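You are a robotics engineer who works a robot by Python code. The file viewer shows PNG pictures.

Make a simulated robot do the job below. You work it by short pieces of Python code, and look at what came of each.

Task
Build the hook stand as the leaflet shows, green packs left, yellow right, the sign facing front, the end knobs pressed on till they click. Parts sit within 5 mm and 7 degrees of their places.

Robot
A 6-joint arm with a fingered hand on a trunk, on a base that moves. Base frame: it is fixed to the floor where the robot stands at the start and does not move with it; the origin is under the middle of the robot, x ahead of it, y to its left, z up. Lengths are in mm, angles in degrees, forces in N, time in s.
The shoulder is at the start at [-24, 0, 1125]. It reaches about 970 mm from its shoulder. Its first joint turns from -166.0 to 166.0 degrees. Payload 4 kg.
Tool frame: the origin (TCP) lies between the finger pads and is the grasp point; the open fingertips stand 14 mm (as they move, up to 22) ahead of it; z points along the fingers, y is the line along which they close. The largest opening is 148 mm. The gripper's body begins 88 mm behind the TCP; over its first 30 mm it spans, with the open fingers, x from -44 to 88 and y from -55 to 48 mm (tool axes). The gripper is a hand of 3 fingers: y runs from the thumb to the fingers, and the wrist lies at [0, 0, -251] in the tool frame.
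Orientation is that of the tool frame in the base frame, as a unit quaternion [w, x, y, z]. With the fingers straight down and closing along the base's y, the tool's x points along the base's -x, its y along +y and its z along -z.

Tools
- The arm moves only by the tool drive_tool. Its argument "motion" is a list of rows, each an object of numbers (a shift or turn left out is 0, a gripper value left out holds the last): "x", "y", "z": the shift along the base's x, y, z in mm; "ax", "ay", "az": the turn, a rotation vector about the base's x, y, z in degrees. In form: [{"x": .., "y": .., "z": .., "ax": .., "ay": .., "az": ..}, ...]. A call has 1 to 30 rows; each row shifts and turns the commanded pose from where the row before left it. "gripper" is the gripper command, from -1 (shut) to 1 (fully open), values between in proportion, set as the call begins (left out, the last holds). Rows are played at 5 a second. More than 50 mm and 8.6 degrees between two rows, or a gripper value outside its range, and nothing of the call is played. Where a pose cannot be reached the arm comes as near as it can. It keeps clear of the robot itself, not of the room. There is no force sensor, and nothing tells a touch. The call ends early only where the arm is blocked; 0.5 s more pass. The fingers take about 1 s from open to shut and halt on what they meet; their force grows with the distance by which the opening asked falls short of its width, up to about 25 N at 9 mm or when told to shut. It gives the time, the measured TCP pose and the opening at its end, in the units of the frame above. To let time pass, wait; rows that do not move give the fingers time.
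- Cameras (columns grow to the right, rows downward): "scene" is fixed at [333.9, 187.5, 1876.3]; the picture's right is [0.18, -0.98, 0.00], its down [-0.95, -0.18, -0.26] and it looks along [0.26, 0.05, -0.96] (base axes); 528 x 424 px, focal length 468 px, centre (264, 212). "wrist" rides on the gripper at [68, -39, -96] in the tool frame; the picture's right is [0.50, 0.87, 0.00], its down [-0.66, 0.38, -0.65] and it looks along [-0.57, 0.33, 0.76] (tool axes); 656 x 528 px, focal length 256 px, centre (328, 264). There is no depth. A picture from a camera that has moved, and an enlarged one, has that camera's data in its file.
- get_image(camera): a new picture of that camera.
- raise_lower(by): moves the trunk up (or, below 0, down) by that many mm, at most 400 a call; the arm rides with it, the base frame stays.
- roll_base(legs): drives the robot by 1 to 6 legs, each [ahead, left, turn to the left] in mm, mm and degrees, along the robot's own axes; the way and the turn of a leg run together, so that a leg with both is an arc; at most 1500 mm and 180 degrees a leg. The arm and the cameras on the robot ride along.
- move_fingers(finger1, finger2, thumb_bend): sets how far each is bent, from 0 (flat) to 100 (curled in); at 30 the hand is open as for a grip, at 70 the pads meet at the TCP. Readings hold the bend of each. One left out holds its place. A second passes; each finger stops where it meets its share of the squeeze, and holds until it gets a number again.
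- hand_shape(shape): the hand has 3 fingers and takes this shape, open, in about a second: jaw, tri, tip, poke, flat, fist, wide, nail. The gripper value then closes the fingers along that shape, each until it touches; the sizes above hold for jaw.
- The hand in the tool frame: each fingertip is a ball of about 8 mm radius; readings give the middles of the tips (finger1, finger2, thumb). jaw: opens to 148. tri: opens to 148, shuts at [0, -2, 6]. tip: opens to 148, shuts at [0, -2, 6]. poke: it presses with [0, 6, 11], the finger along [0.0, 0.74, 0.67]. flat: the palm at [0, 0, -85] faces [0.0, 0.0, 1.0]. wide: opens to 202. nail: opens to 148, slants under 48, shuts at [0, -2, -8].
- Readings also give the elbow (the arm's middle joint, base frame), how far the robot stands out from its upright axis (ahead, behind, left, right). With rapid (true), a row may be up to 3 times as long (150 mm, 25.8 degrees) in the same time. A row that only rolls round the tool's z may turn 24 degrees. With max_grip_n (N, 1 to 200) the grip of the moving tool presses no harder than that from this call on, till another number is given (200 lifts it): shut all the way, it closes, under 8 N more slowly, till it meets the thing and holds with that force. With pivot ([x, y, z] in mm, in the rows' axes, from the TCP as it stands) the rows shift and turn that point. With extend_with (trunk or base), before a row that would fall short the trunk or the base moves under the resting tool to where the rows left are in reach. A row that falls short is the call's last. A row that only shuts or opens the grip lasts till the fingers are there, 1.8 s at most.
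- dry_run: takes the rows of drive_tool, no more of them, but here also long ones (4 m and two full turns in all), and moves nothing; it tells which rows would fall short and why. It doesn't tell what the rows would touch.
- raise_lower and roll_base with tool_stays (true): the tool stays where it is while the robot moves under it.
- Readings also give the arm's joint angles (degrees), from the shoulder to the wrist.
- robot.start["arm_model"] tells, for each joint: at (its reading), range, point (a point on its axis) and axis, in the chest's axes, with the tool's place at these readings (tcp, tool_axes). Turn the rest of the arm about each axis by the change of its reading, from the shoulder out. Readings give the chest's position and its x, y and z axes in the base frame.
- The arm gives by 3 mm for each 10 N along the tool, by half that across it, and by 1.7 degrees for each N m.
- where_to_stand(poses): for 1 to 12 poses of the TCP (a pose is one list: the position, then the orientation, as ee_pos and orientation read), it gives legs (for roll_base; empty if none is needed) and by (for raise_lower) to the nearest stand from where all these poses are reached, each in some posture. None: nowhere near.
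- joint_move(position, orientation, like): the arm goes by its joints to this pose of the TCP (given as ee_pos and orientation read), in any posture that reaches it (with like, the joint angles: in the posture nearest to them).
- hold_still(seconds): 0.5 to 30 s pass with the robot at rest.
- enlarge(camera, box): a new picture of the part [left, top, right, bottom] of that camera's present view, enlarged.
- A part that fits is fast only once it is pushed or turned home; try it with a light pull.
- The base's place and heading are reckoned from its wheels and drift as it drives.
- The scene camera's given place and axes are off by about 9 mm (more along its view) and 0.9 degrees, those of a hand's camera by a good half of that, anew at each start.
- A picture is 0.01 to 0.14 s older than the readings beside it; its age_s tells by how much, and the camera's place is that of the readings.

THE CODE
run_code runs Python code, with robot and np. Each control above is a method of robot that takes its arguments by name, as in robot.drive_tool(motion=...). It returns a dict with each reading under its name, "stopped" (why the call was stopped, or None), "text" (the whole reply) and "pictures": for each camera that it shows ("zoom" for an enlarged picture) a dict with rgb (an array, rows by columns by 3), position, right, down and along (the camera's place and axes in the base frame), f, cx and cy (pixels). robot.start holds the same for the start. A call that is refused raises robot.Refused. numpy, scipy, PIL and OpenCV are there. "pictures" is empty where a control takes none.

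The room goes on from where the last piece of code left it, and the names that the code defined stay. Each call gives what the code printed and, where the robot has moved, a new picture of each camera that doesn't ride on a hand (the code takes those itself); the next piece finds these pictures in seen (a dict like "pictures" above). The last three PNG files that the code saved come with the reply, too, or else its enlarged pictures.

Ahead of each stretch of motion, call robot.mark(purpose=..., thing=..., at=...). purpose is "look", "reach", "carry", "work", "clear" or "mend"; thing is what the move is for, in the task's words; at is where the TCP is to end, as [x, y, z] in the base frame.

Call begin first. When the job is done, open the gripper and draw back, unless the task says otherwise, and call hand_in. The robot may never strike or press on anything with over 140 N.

Request:
begin()

```text
The code runs in /workdir/runs/start0.
time: 0.0
ee_pos: [341.5, 53.8, 1040.5]
orientation: [0.0, 0.0, 1.0, 0.0]
finger_gap: 147.9
shape: jaw
bend: [30.0, 30.0, 30.0]
fingertips: [[70.7, 41.1, 6.6], [-71.2, 41.4, 6.1], [0.1, -82.6, 6.1]]
joint angles: [-9.1, -0.1, 0.0, 124.2, -1.6, 48.4, -79.9]
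elbow: [63.3, 7.9, 1491.9]
trunk travel left (down, up): [-275.0, 42.0]
robot x, y, heading: [3.3, 0.0, -0.1]
stands out: [424.0, 278.0, 342.0, 260.0]
chest position: [-54.5, 0.2, 1129.7]
chest axes: [[0.9912, 0.0, -0.1322], [0.0, 1.0, 0.0], [0.1322, 0.0, 0.9912]]
at 0 s; pictures: scene
```

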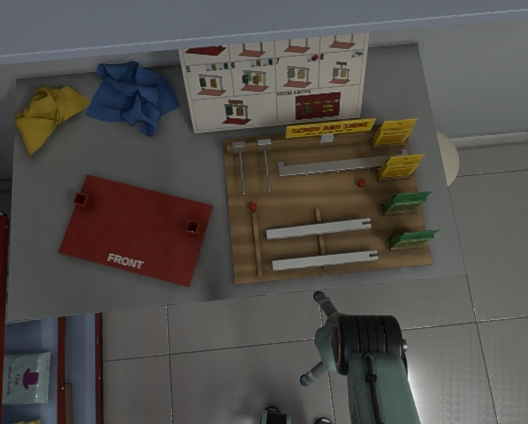

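```python
print(robot.start.keys())
print(robot.start['arm_model'])
from PIL import Image
def save(p,name,scale=1):
    im=Image.fromarray(np.asarray(p['rgb']).astype(np.uint8))
    if scale!=1: im=im.resize((int(im.width*scale),int(im.height*scale)),Image.LANCZOS)
    im.save(name)
r=robot.enlarge(camera='scene',box=[175,25,375,140]); z1=r['pictures']['zoom']; print(r['text'])
print({k:(v if k!='rgb' else v.shape) for k,v in z1.items()})
save(z1,'leaf.png')
r=robot.enlarge(camera='scene',box=[215,105,455,295]); z2=r['pictures']['zoom']; save(z2,'tray.png')
r=robot.get_image(camera='wrist'); w0=r['pictures']['wrist']; save(w0,'w.png')
print({k:(v if k!='rgb' else v.shape) for k,v in w0.items()})
```

```text
dict_keys(['stopped', 'text', 'time', 'ee_pos', 'orientation', 'finger_gap', 'shape', 'bend', 'fingertips', 'joint angles', 'elbow', 'trunk travel left (down, up)', 'robot x, y, heading', 'stands out', 'chest position', 'chest axes', 'pictures', 'arm_model'])
{'at': [-9.09, -0.11, 0.0, 124.16, -1.61, 48.45, -79.92], 'range': [[-164.0, 164.0], [-84.0, 118.0], [0.0, 0.0], [2.0, 147.0], [-164.0, 164.0], [-115.0, 115.0], [-172.0, 172.0]], 'point': [[30.0, 0.0, -167.5], [30.0, 0.0, 0.0], [29.8, 0.0, 112.3], [66.8, 5.9, 374.5], [178.3, 23.7, 344.0], [370.6, 54.5, 212.4], [379.9, 54.5, 143.0]], 'axis': [[0.0, 0.0, -1.0], [-0.1581, 0.9874, 0.0], [0.0, 0.0, 0.0], [-0.1581, 0.9874, 0.0], [0.8181, 0.131, -0.56], [-0.1735, 0.9846, -0.0233], [0.1323, -0.0001, -0.9912]], 'slides': [False, False, False, False, False, False, False], 'tcp': [403.8, 54.5, -36.0], 'tool_axes': [[-0.9912, -0.0001, -0.1323], [0.0, 1.0, -0.0001], [0.1323, -0.0001, -0.9912]]}
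2.64 times; it has an f, cx and cy of its own
{'position': array([ 333.9,  187.5, 1876.3]), 'right': array([ 0.1842, -0.9829,  0.    ]), 'down': array([-0.9481, -0.1777, -0.2638]), 'along': array([ 0.2593,  0.0486, -0.9646]), 'f': 1235.7, 'cx': 235.0, 'cy': 553.9, 'age_s': 0.131, 'rgb': (424, 528, 3)}
{'position': array([ 274.7,   13.8, 1135.9]), 'right': array([-0.4991,  0.8666, -0.001 ]), 'down': array([0.6555, 0.3783, 0.6537]), 'along': array([ 0.5668,  0.3255, -0.7568]), 'f': 256.5, 'cx': 328.0, 'cy': 264.0, 'age_s': 0.109, 'rgb': (528, 656, 3)}
at 0 s; pictures: leaf.png, tray.png, w.png
```

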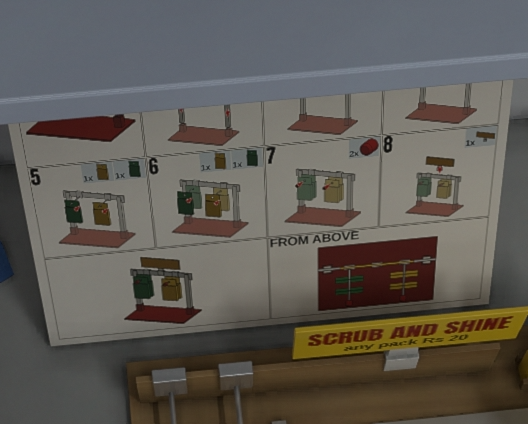

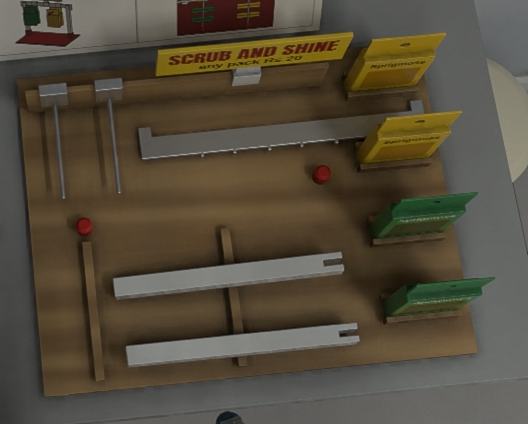

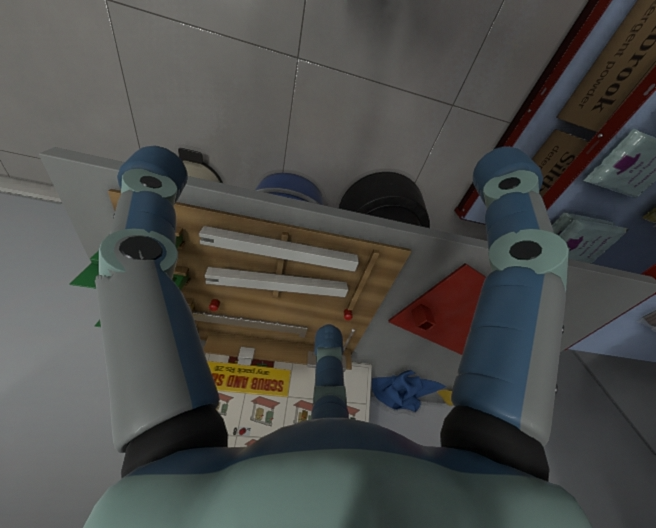

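```python
def zoom(cam,box,name,scale=1,rot=0):
    r=robot.enlarge(camera=cam,box=box); z=r['pictures']['zoom']
    im=Image.fromarray(np.asarray(z['rgb']).astype(np.uint8))
    if scale!=1: im=im.resize((int(im.width*scale),int(im.height*scale)),Image.LANCZOS)
    if rot: im=im.rotate(rot,expand=True)
    im.save(name); return z
za=zoom('scene',[180,30,280,135],'a.png',2)
zb=zoom('scene',[270,25,370,130],'b.png',2)
zc=zoom('wrist',[190,340,390,460],'c.png',1.5,180)
```

```text
at 0 s; pictures: a.png, b.png, c.png
```

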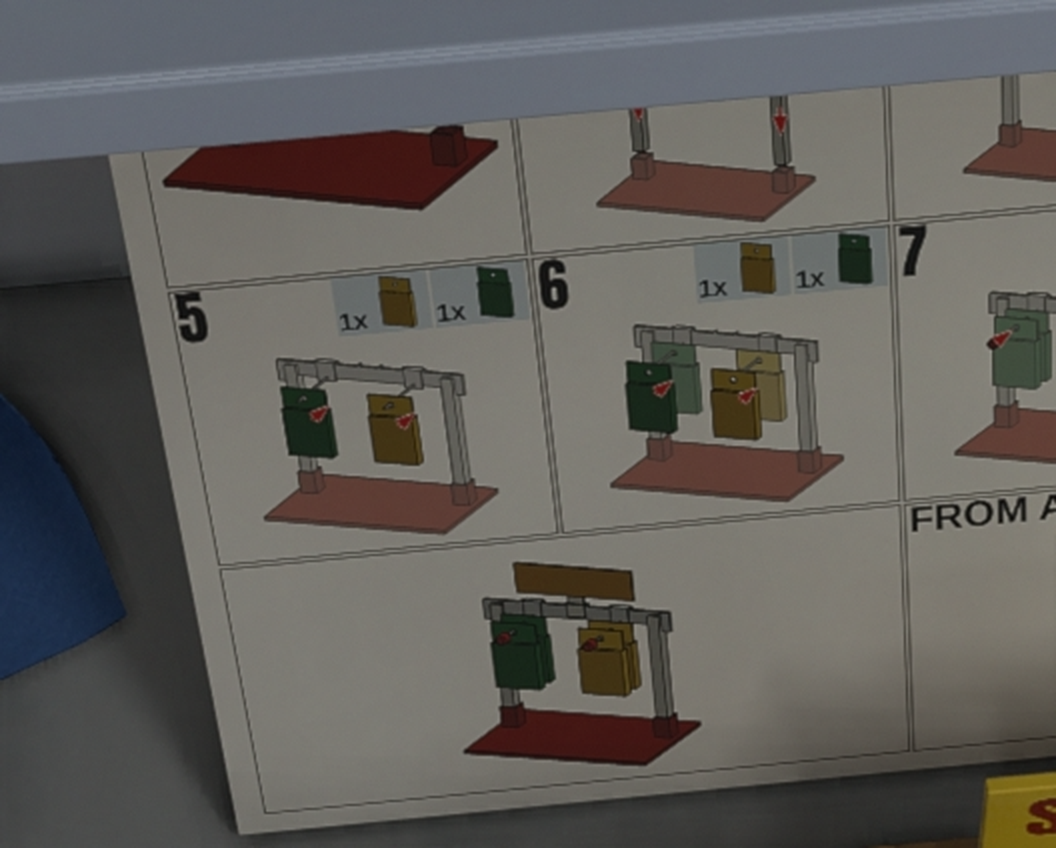

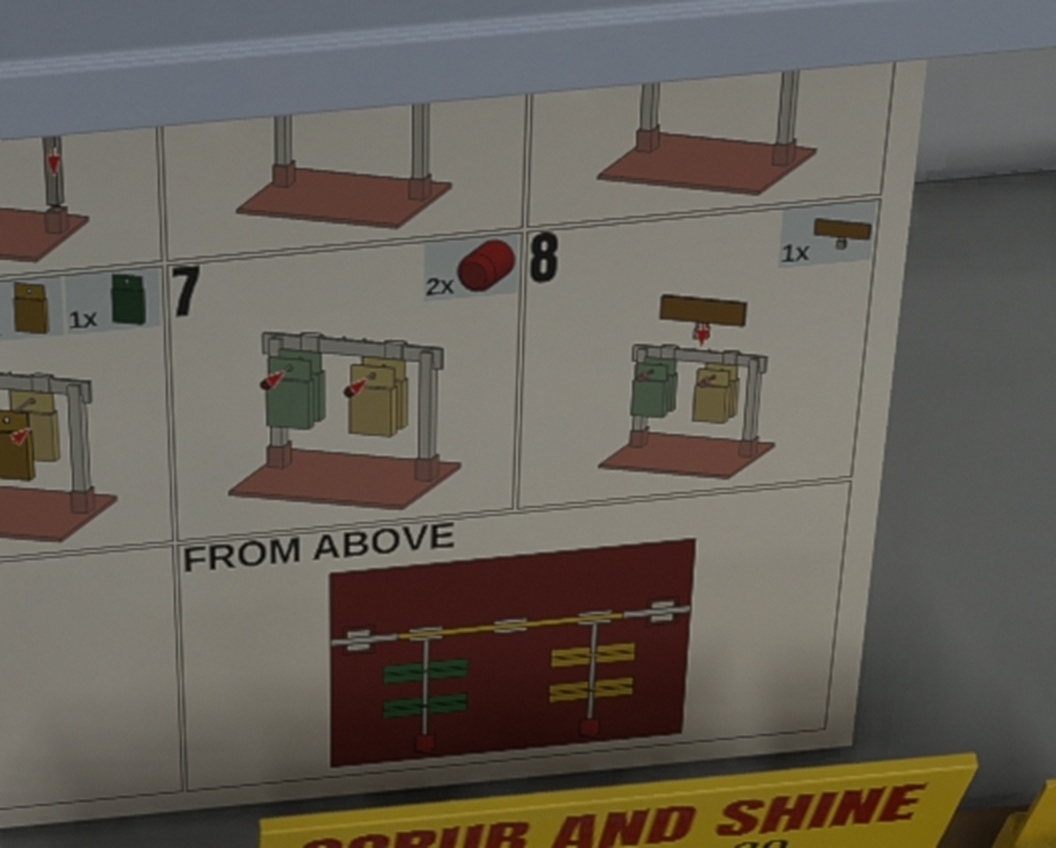

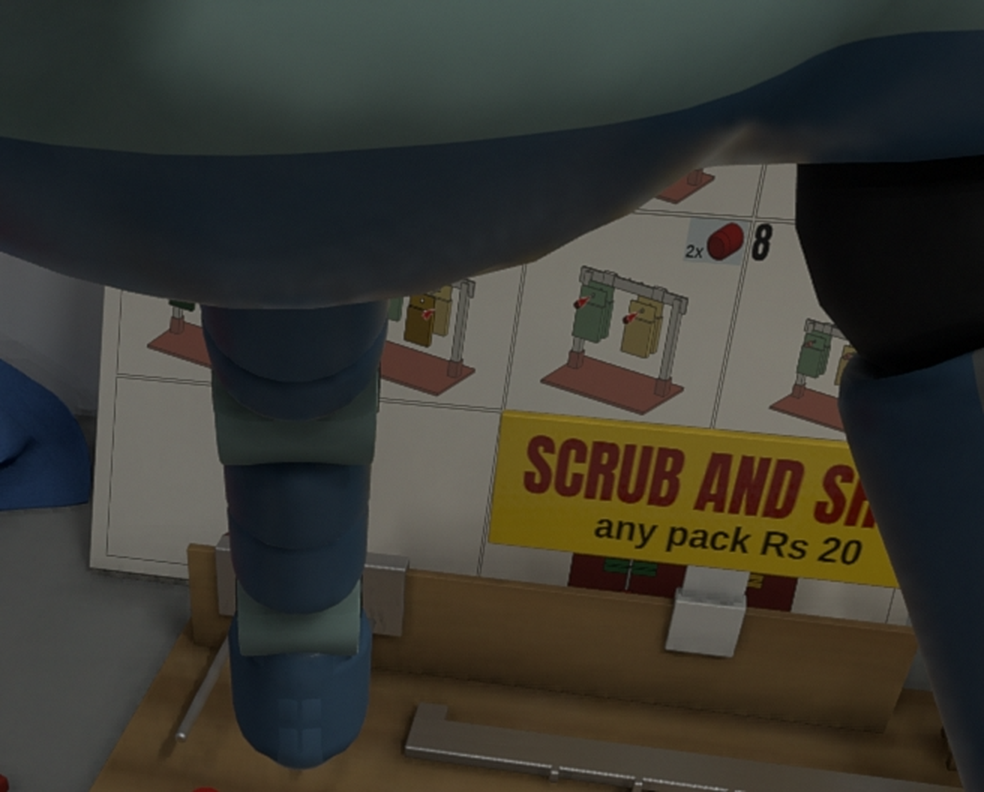

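```python
za=zoom('scene',[50,165,220,295],'a.png',2)
zb=zoom('scene',[220,125,320,225],'b.png',2)
zc=zoom('scene',[340,110,445,200],'c.png',2)
```

```text
at 0 s; pictures: a.png, b.png, c.png
```

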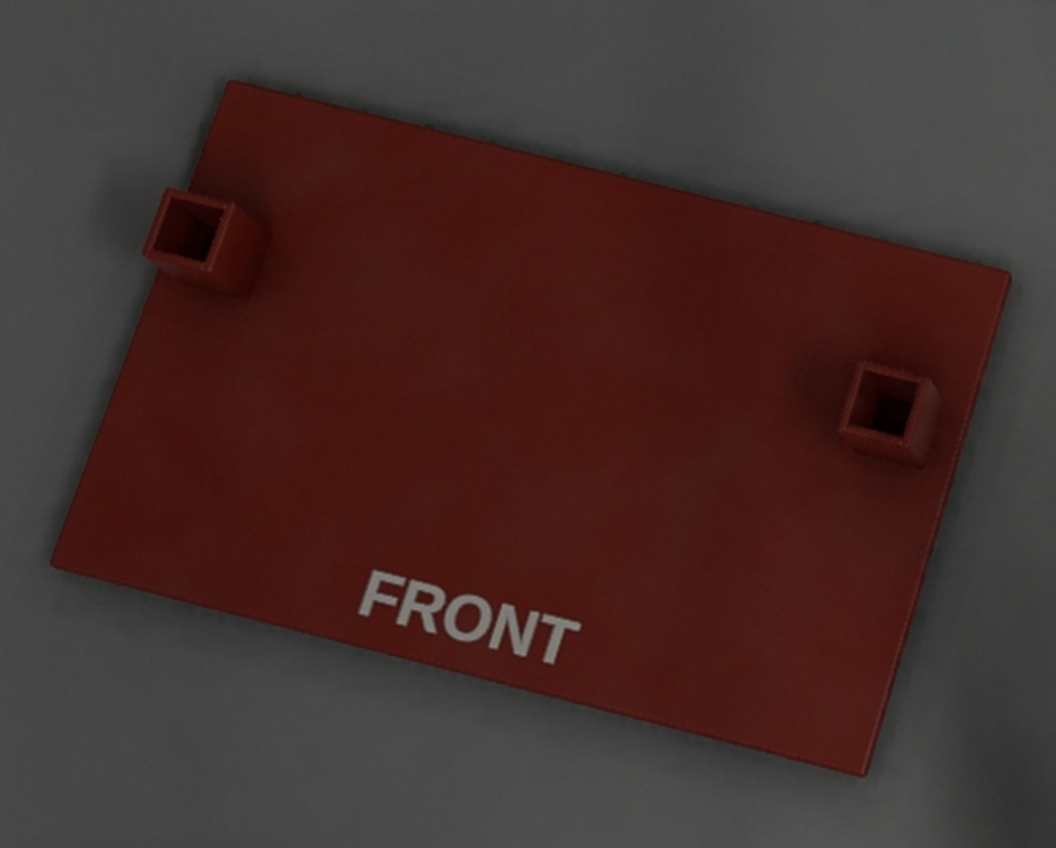

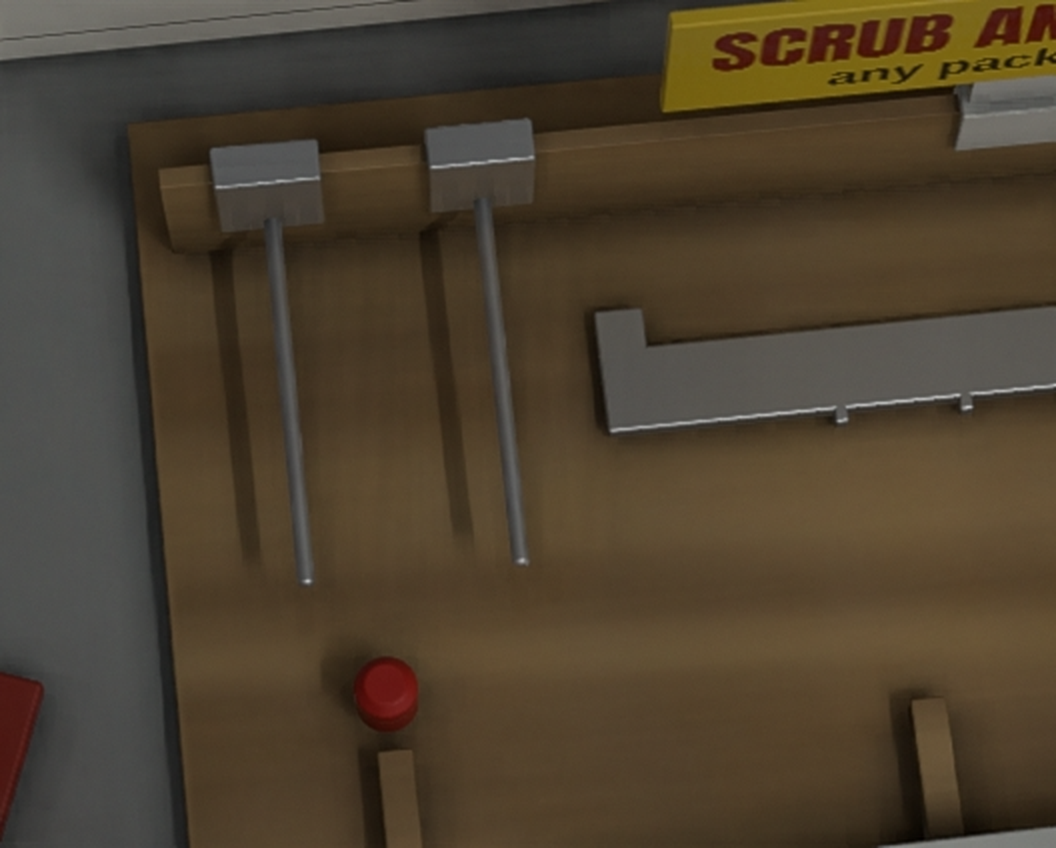

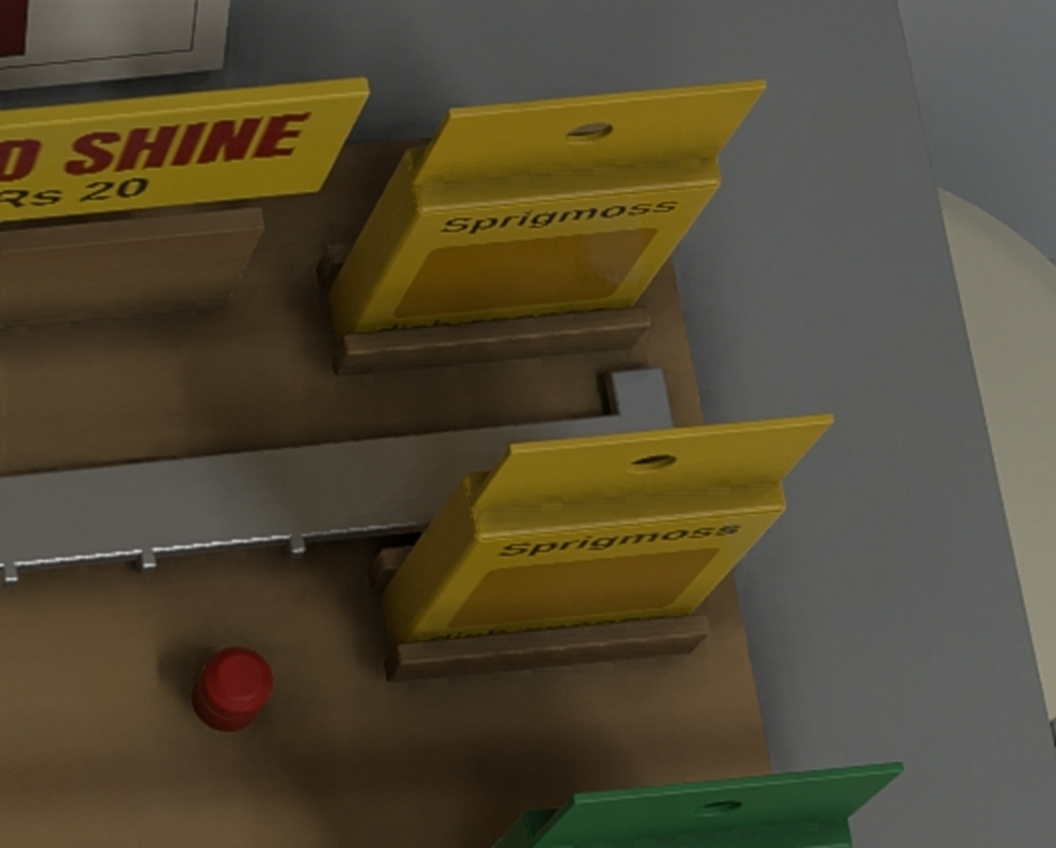

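```python
za=zoom('scene',[255,195,390,290],'a.png',2)
zb=zoom('scene',[355,175,450,265],'b.png',2)
zc=zoom('scene',[275,110,385,195],'c.png',2)
```

```text
at 0 s; pictures: a.png, b.png, c.png
```

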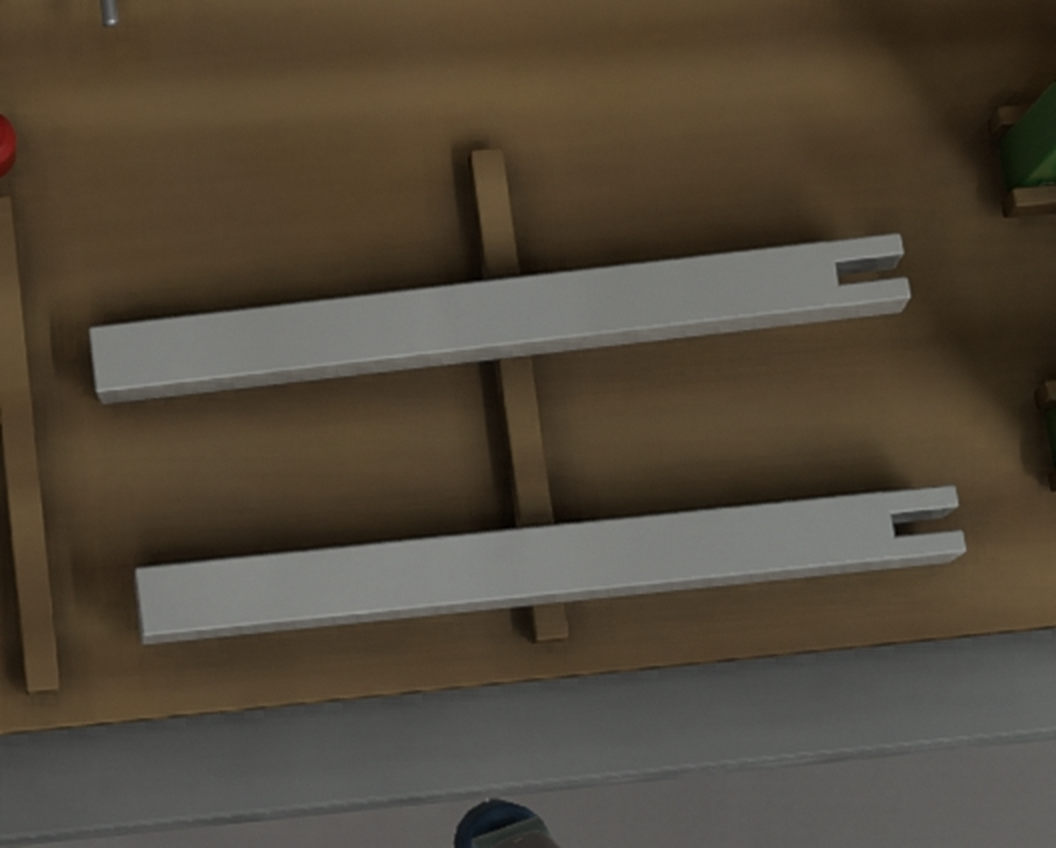

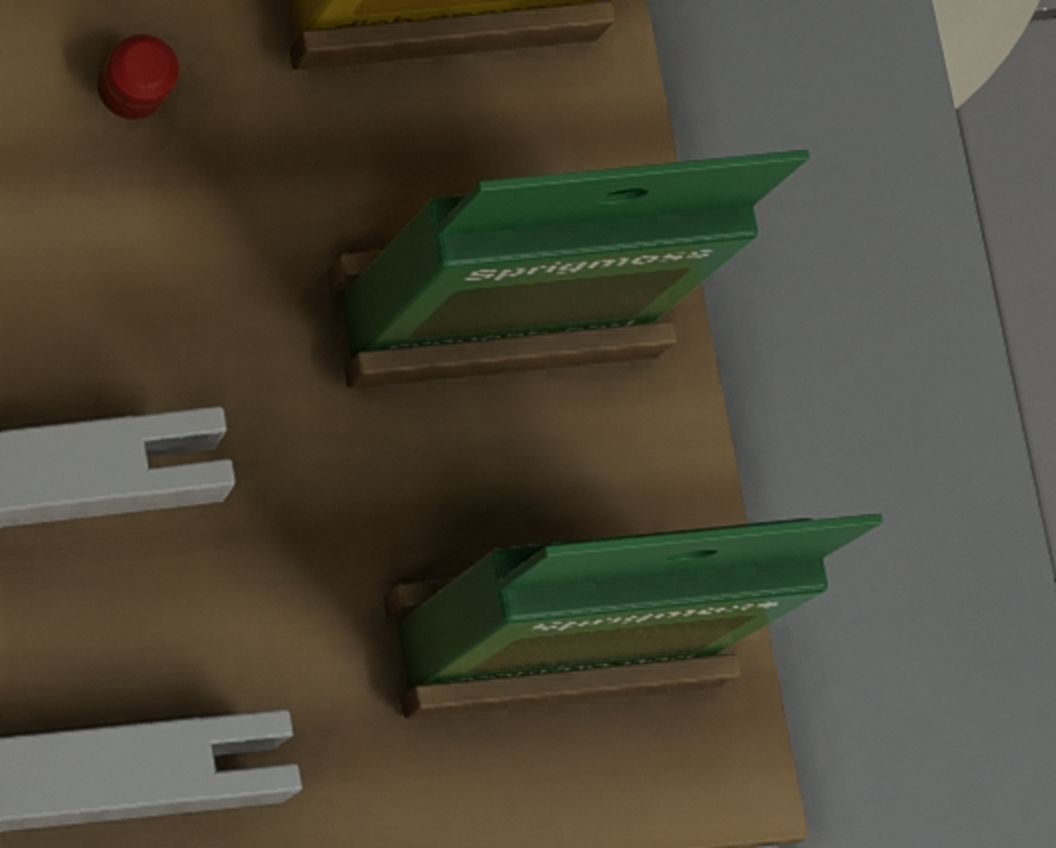

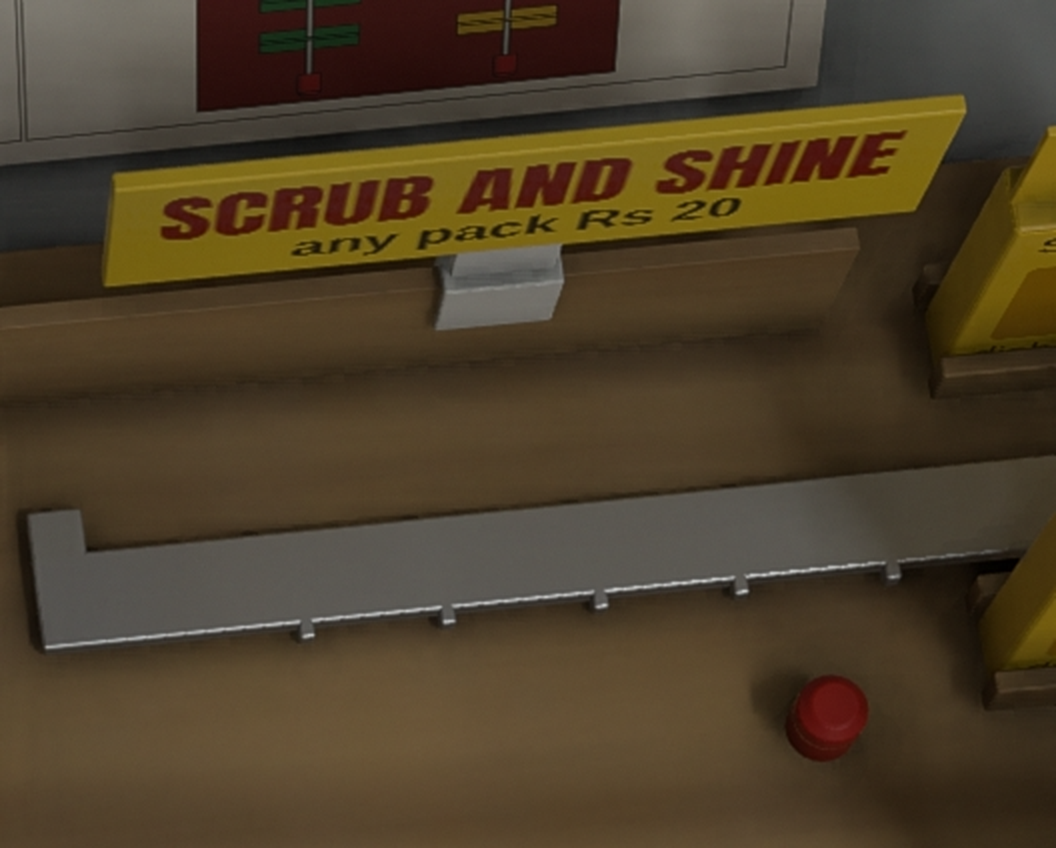

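```python
za=zoom('wrist',[170,205,390,345],'a.png',1.7,180)
zb=zoom('wrist',[370,250,500,360],'b.png',1.5,180)
zc=zoom('wrist',[170,280,290,380],'c.png',1.5,180)
```

```text
at 0 s; pictures: a.png, b.png, c.png
```

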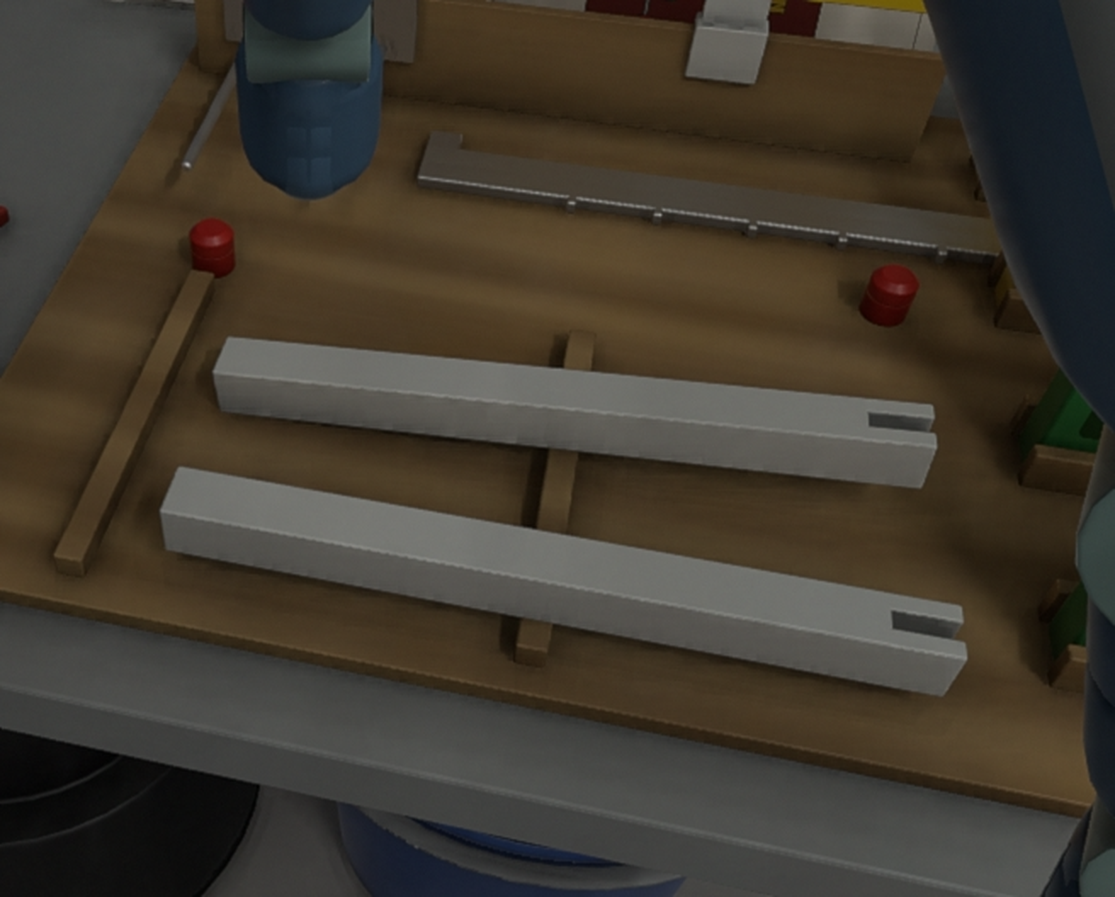

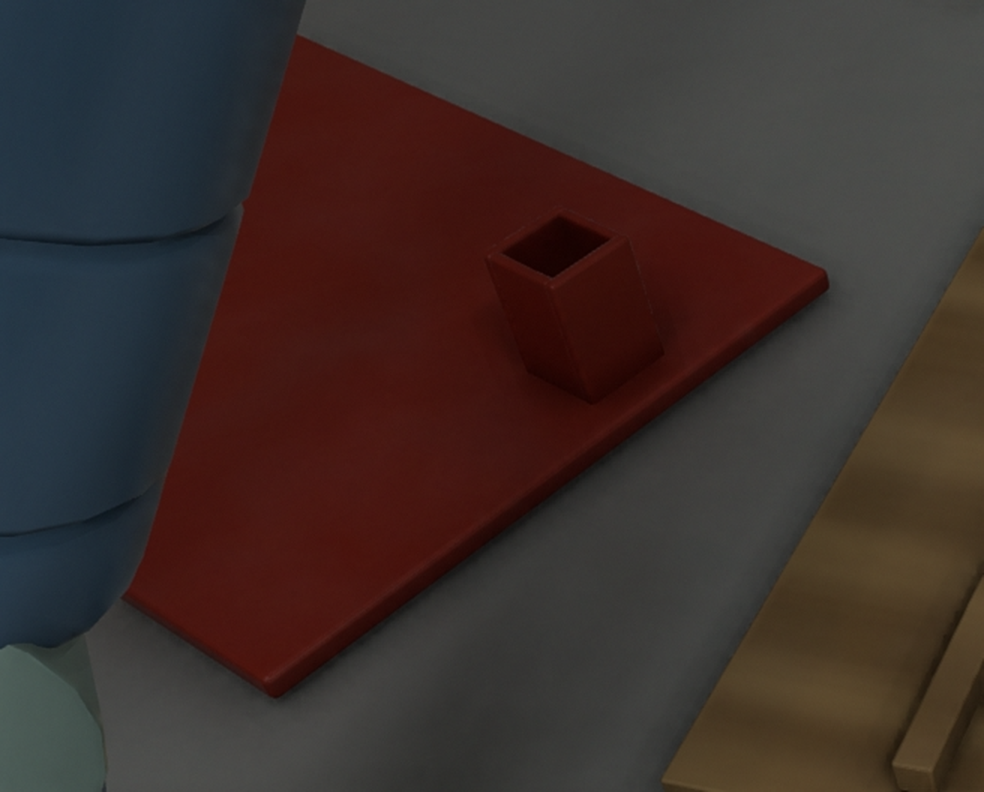

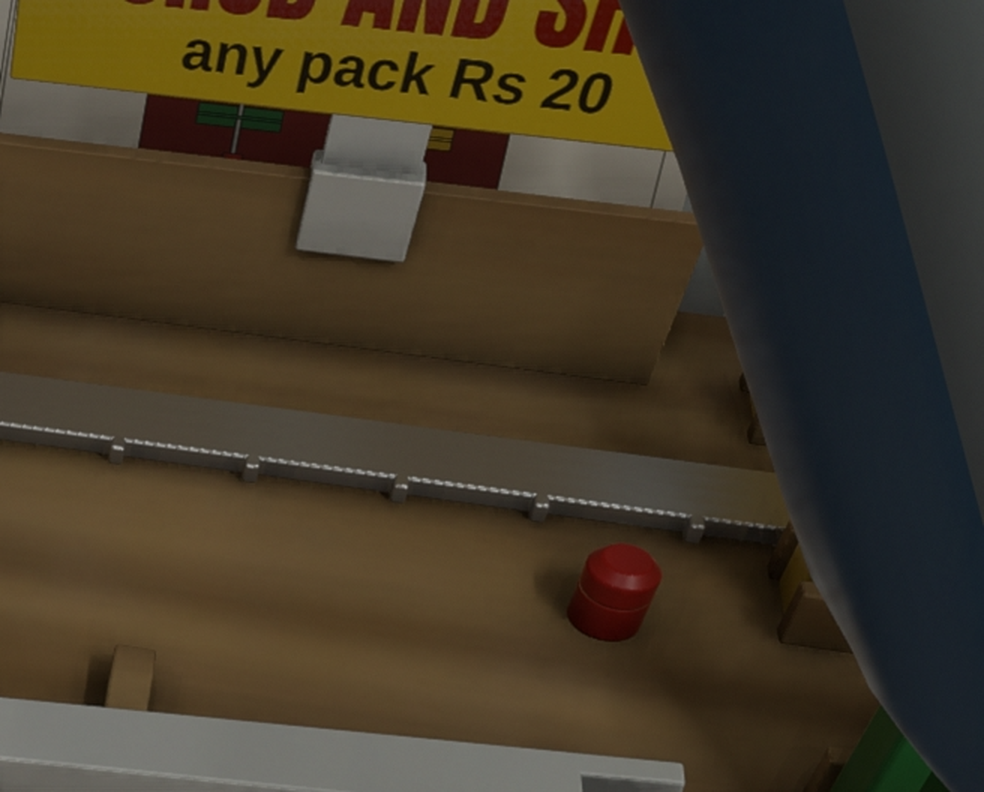

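```python
import numpy as np, cv2, pickle
from scipy.spatial.transform import Rotation as Rot
from scipy.optimize import least_squares
np.set_printoptions(precision=2,suppress=True,linewidth=160)
def q2R(q): return Rot.from_quat([q[1],q[2],q[3],q[0]]).as_matrix()
def R2q(R):
    q=Rot.from_matrix(R).as_quat(); return [float(q[3]),float(q[0]),float(q[1]),float(q[2])]
V={}
def view(name,cam,box=None,scale=2,rot=0,fn=None):
    r=robot.enlarge(camera=cam,box=[int(b) for b in box]) if box is not None else robot.get_image(camera=cam)
    z=r['pictures']['zoom' if box is not None else cam]
    im=Image.fromarray(np.asarray(z['rgb']).astype(np.uint8))
    W,H=im.size
    im=im.resize((int(W*scale),int(H*scale)),Image.LANCZOS)
    if rot: im=im.rotate(180)
    im.save(fn or name+'.png')
    V[name]=dict(z=z,cam=cam,scale=scale,rot=rot,W=W,H=H,r={k:v for k,v in r.items() if k!='pictures'},im=im)
    return V[name]
def nrm(name,u,v):
    d=V[name]; z=d['z']; u=u/d['scale']; v=v/d['scale']
    if d['rot']: u=d['W']-u; v=d['H']-v
    return np.array([(u-z['cx'])/z['f'],(v-z['cy'])/z['f'],1.0])
def campose0(name):
    z=V[name]['z']; return np.array(z['position'],float),np.array([z['right'],z['down'],z['along']],float).T
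campose=campose0
def ray(name,u,v):
    p,R=campose(name); d=R@nrm(name,u,v); return p,d/np.linalg.norm(d)
def onz(name,u,v,z):
    p,d=ray(name,u,v); return p+d*(z-p[2])/d[2]
def tri(*obs):
    A=np.zeros((3,3));b=np.zeros(3);rs=[]
    for o in obs:
        p,d=ray(*o); M=np.eye(3)-np.outer(d,d); A+=M;b+=M@p; rs.append((p,M))
    X=np.linalg.solve(A,b); return X,[round(float(np.linalg.norm(M@(X-p))),1) for p,M in rs]
def proj(name,X):
    d=V[name]; z=d['z']; p,R=campose(name); c=R.T@(np.asarray(X,float)-p)
    u=z['cx']+z['f']*c[0]/c[2]; v=z['cy']+z['f']*c[1]/c[2]
    if d['rot']: u=d['W']-u; v=d['H']-v
    return np.array([u,v])*d['scale']
view('s_base','scene',[50,165,220,295]); view('s_hook','scene',[220,125,320,225]); view('s_yel','scene',[340,110,445,200])
view('s_up','scene',[255,195,390,290]); view('s_grn','scene',[355,175,450,265]); view('s_sign','scene',[275,110,385,195])
view('w0_a','wrist',[170,205,390,345],1.7,180); view('w0_b','wrist',[370,250,500,360],1.5,180); view('w0_c','wrist',[170,280,290,380],1.5,180); view('w0_d','wrist',[190,340,390,460],1.5,180)
print(V['w0_a']['r'].keys(), V['w0_a']['r']['text'])
for n,o in dict(
 up1_farleft=[('s_up',91,328),('w0_a',228,338)],
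 up1_nearleft=[('s_up',96,393),('w0_a',214,373)],
 up1_farright=[('s_up',901,235),('w0_a',933,405)],
 up1_nearright=[('s_up',909,297),('w0_a',936,448)],
 up2_farleft=[('s_up',136,569),('w0_a',179,468)],
 up2_nearleft=[('s_up',142,637),('w0_a',161,513)],
 up2_farright=[('s_up',956,487),('w0_a',962,606)],
 up2_nearright=[('s_up',965,550),('w0_a',966,659)],
 knob1=[('s_hook',386,686),('w0_a',212,229)],
 knob2=[('s_sign',833,705),('w0_a',895,275)],
 bar_l=[('s_hook',609,432),('w0_a',418,179)],
 rod1=[('s_hook',307,580),('w0_a',187,164)],
 base_fr=[('s_base',866,775),('w0_b',273,684)],
 base_br=[('s_base',1011,273),('w0_b',826,270)],
 sock_fr=[('s_base',907,446),('w0_b',552,287)],
 sign_tl=[('s_sign',114,186),('w0_d',503,415)],
 sign_bl=[('s_sign',104,286),('w0_d',490,543)],
).items(): print(n,*tri(*o))
```

```text
dict_keys(['stopped', 'text', '2.98 times; it has an f, cx and cy of its own']) 2.98 times; it has an f, cx and cy of its own
up1_farleft [579.92 227.2  803.15] [0.1, 0.1]
up1_nearleft [560.92 221.78 802.91] [0.6, 0.6]
up1_farright [646.88  -7.83 827.17] [3.7, 3.7]
up1_nearright [629.04 -13.12 825.45] [4.0, 4.0]
up2_farleft [508.96 200.88 811.65] [0.2, 0.2]
up2_nearleft [489.88 195.47 810.73] [0.0, 0.0]
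up2_farright [577.16 -35.92 815.31] [4.1, 4.1]
up2_nearright [559.37 -41.3  813.6 ] [4.3, 4.3]
knob1 [632.87 269.15 803.18] [0.6, 0.6]
knob2 [740.57  19.85 805.05] [3.5, 3.5]
bar_l [724.49 220.36 788.98] [1.5, 1.5]
rod1 [656.84 296.48 811.16] [0.3, 0.3]
base_fr [417.17 380.11 785.68] [2.5, 2.5]
base_br [619.07 367.77 786.54] [0.6, 0.6]
sock_fr [535.51 384.78 828.23] [1.3, 1.3]
sign_tl [796.38 219.98 912.34] [2.0, 2.0]
sign_bl [796.36 219.5  856.64] [2.3, 2.3]
at 0 s; pictures: w0_b.png, w0_c.png, w0_d.png
```

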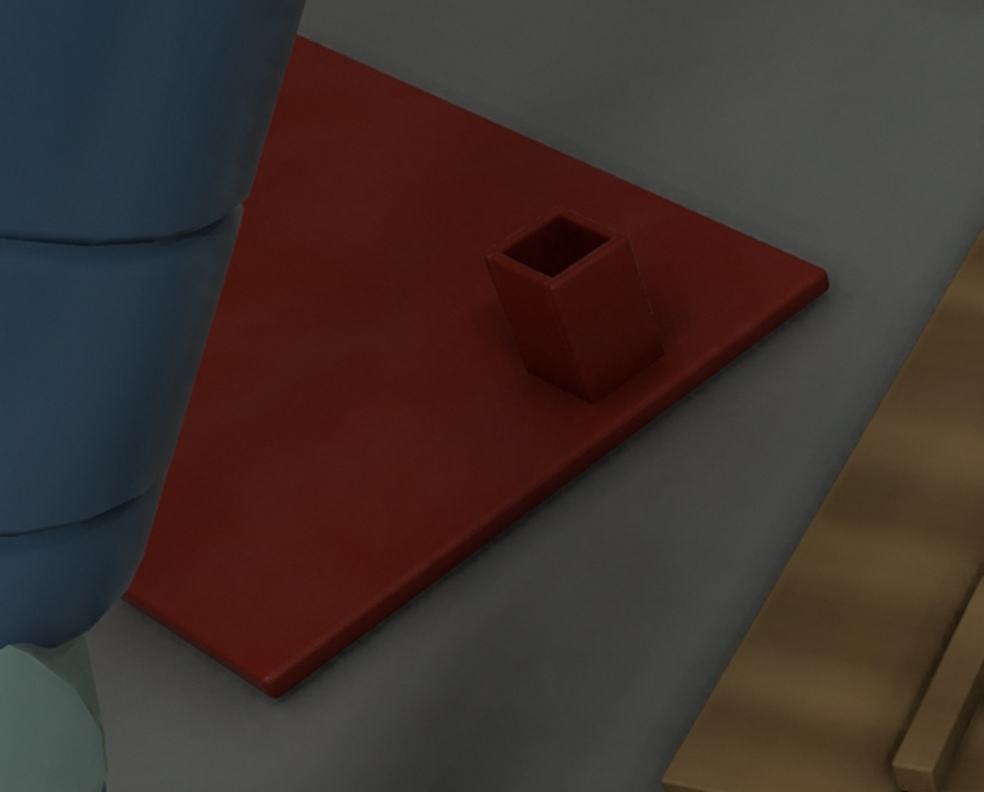

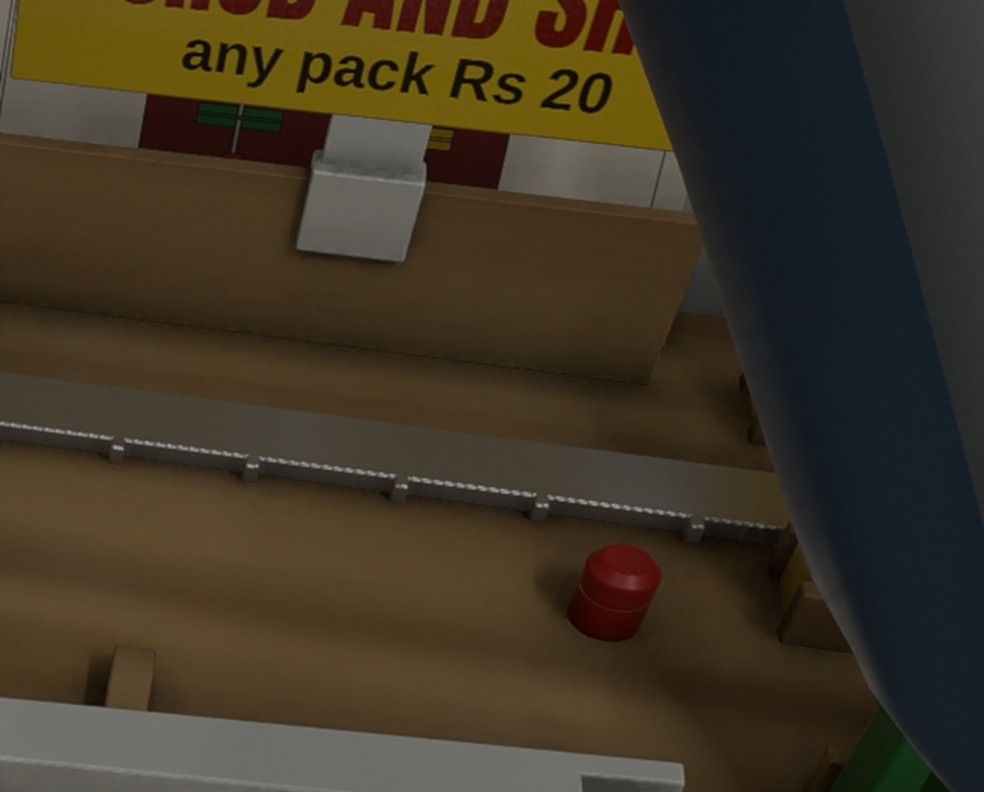

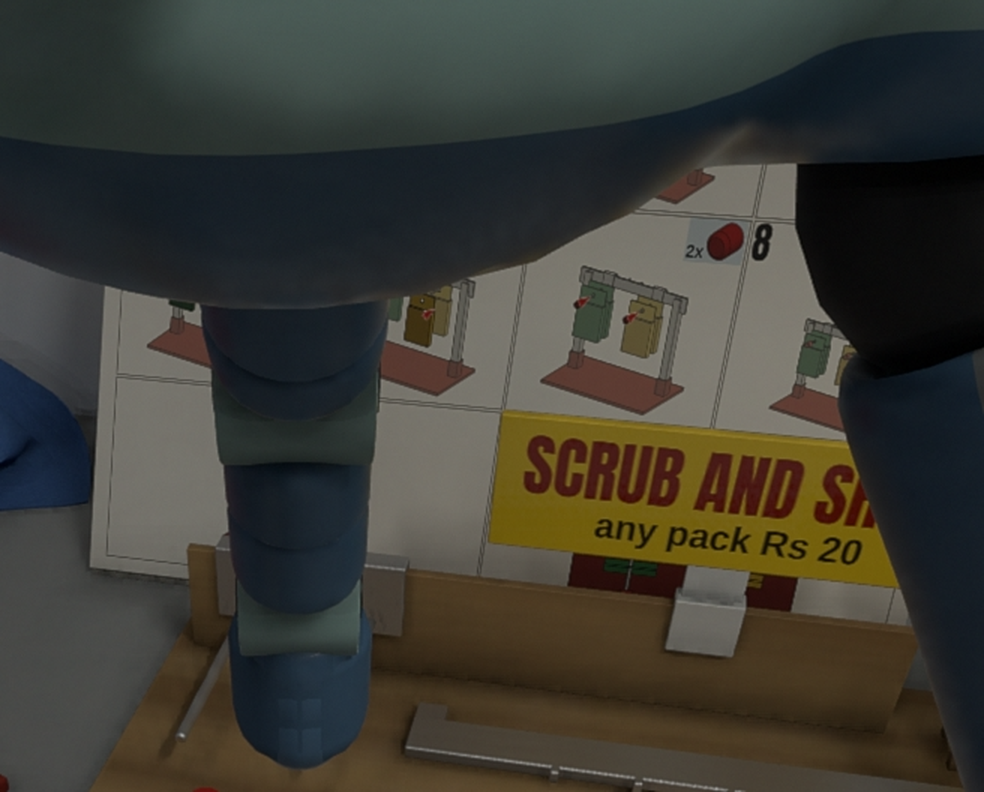

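```python
view('s_rob','scene',[230,270,450,424]); view('s_all','scene',None,2); view('w0','wrist',None,1.7,180)
for n,(u,v,z) in dict(tfl=(6,321,778),tfr=(467,274,778),tbr=(419,43,778),tbl=(17,79,778),tray_fl=(235,283,783),tray_fr=(431,264,783),tray_bl=(222,139,783)).items(): print(n,onz('s_all',2*u,2*v,z))
for z in (1200,1300,1400,1500): print(z,onz('s_all',0,2*57,z),onz('s_all',2*528,2*10,z))
print(onz('s_base',190,229,828),onz('s_base',885,404,828))
for p in [(232,81),(1011,273),(866,775),(52,565)]: print(onz('s_base',*p,786))
print(robot.start['text'])
```

```text
tfl [266.47 775.13 778.  ]
tfr [ 568.61 -253.33  778.  ]
tbr [1170.98  -81.22  778.  ]
tbl [866.58 950.11 778.  ]
tray_fl [447.17 277.33 783.  ]
tray_fr [ 575.56 -166.48  783.  ]
tray_bl [796.37 382.26 783.  ]
1200 [ 695.74  697.69 1200.  ] [ 947.84 -153.57 1200.  ]
1300 [ 642.24  622.25 1300.  ] [ 857.06 -103.14 1300.  ]
1400 [ 588.73  546.81 1400.  ] [ 766.28  -52.71 1400.  ]
1500 [ 535.23  471.37 1500.  ] [ 675.5    -2.27 1500.  ]
[568.57 668.22 828.  ] [550.7 395.7 828. ]
[640.29 688.65 786.  ]
[619.69 367.47 786.  ]
[419.49 379.19 786.  ]
[439.81 700.88 786.  ]
time: 0.0
ee_pos: [341.5, 53.8, 1040.5]
orientation: [0.0, 0.0, 1.0, 0.0]
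finger_gap: 147.9
shape: jaw
bend: [30.0, 30.0, 30.0]
fingertips: [[70.7, 41.1, 6.6], [-71.2, 41.4, 6.1], [0.1, -82.6, 6.1]]
joint angles: [-9.1, -0.1, 0.0, 124.2, -1.6, 48.4, -79.9]
elbow: [63.3, 7.9, 1491.9]
trunk travel left (down, up): [-275.0, 42.0]
robot x, y, heading: [3.3, 0.0, -0.1]
stands out: [424.0, 278.0, 342.0, 260.0]
chest position: [-54.5, 0.2, 1129.7]
chest axes: [[0.9912, 0.0, -0.1322], [0.0, 1.0, 0.0], [0.1322, 0.0, 0.9912]]
at 0 s; pictures: s_rob.png, s_all.png, w0.png
```

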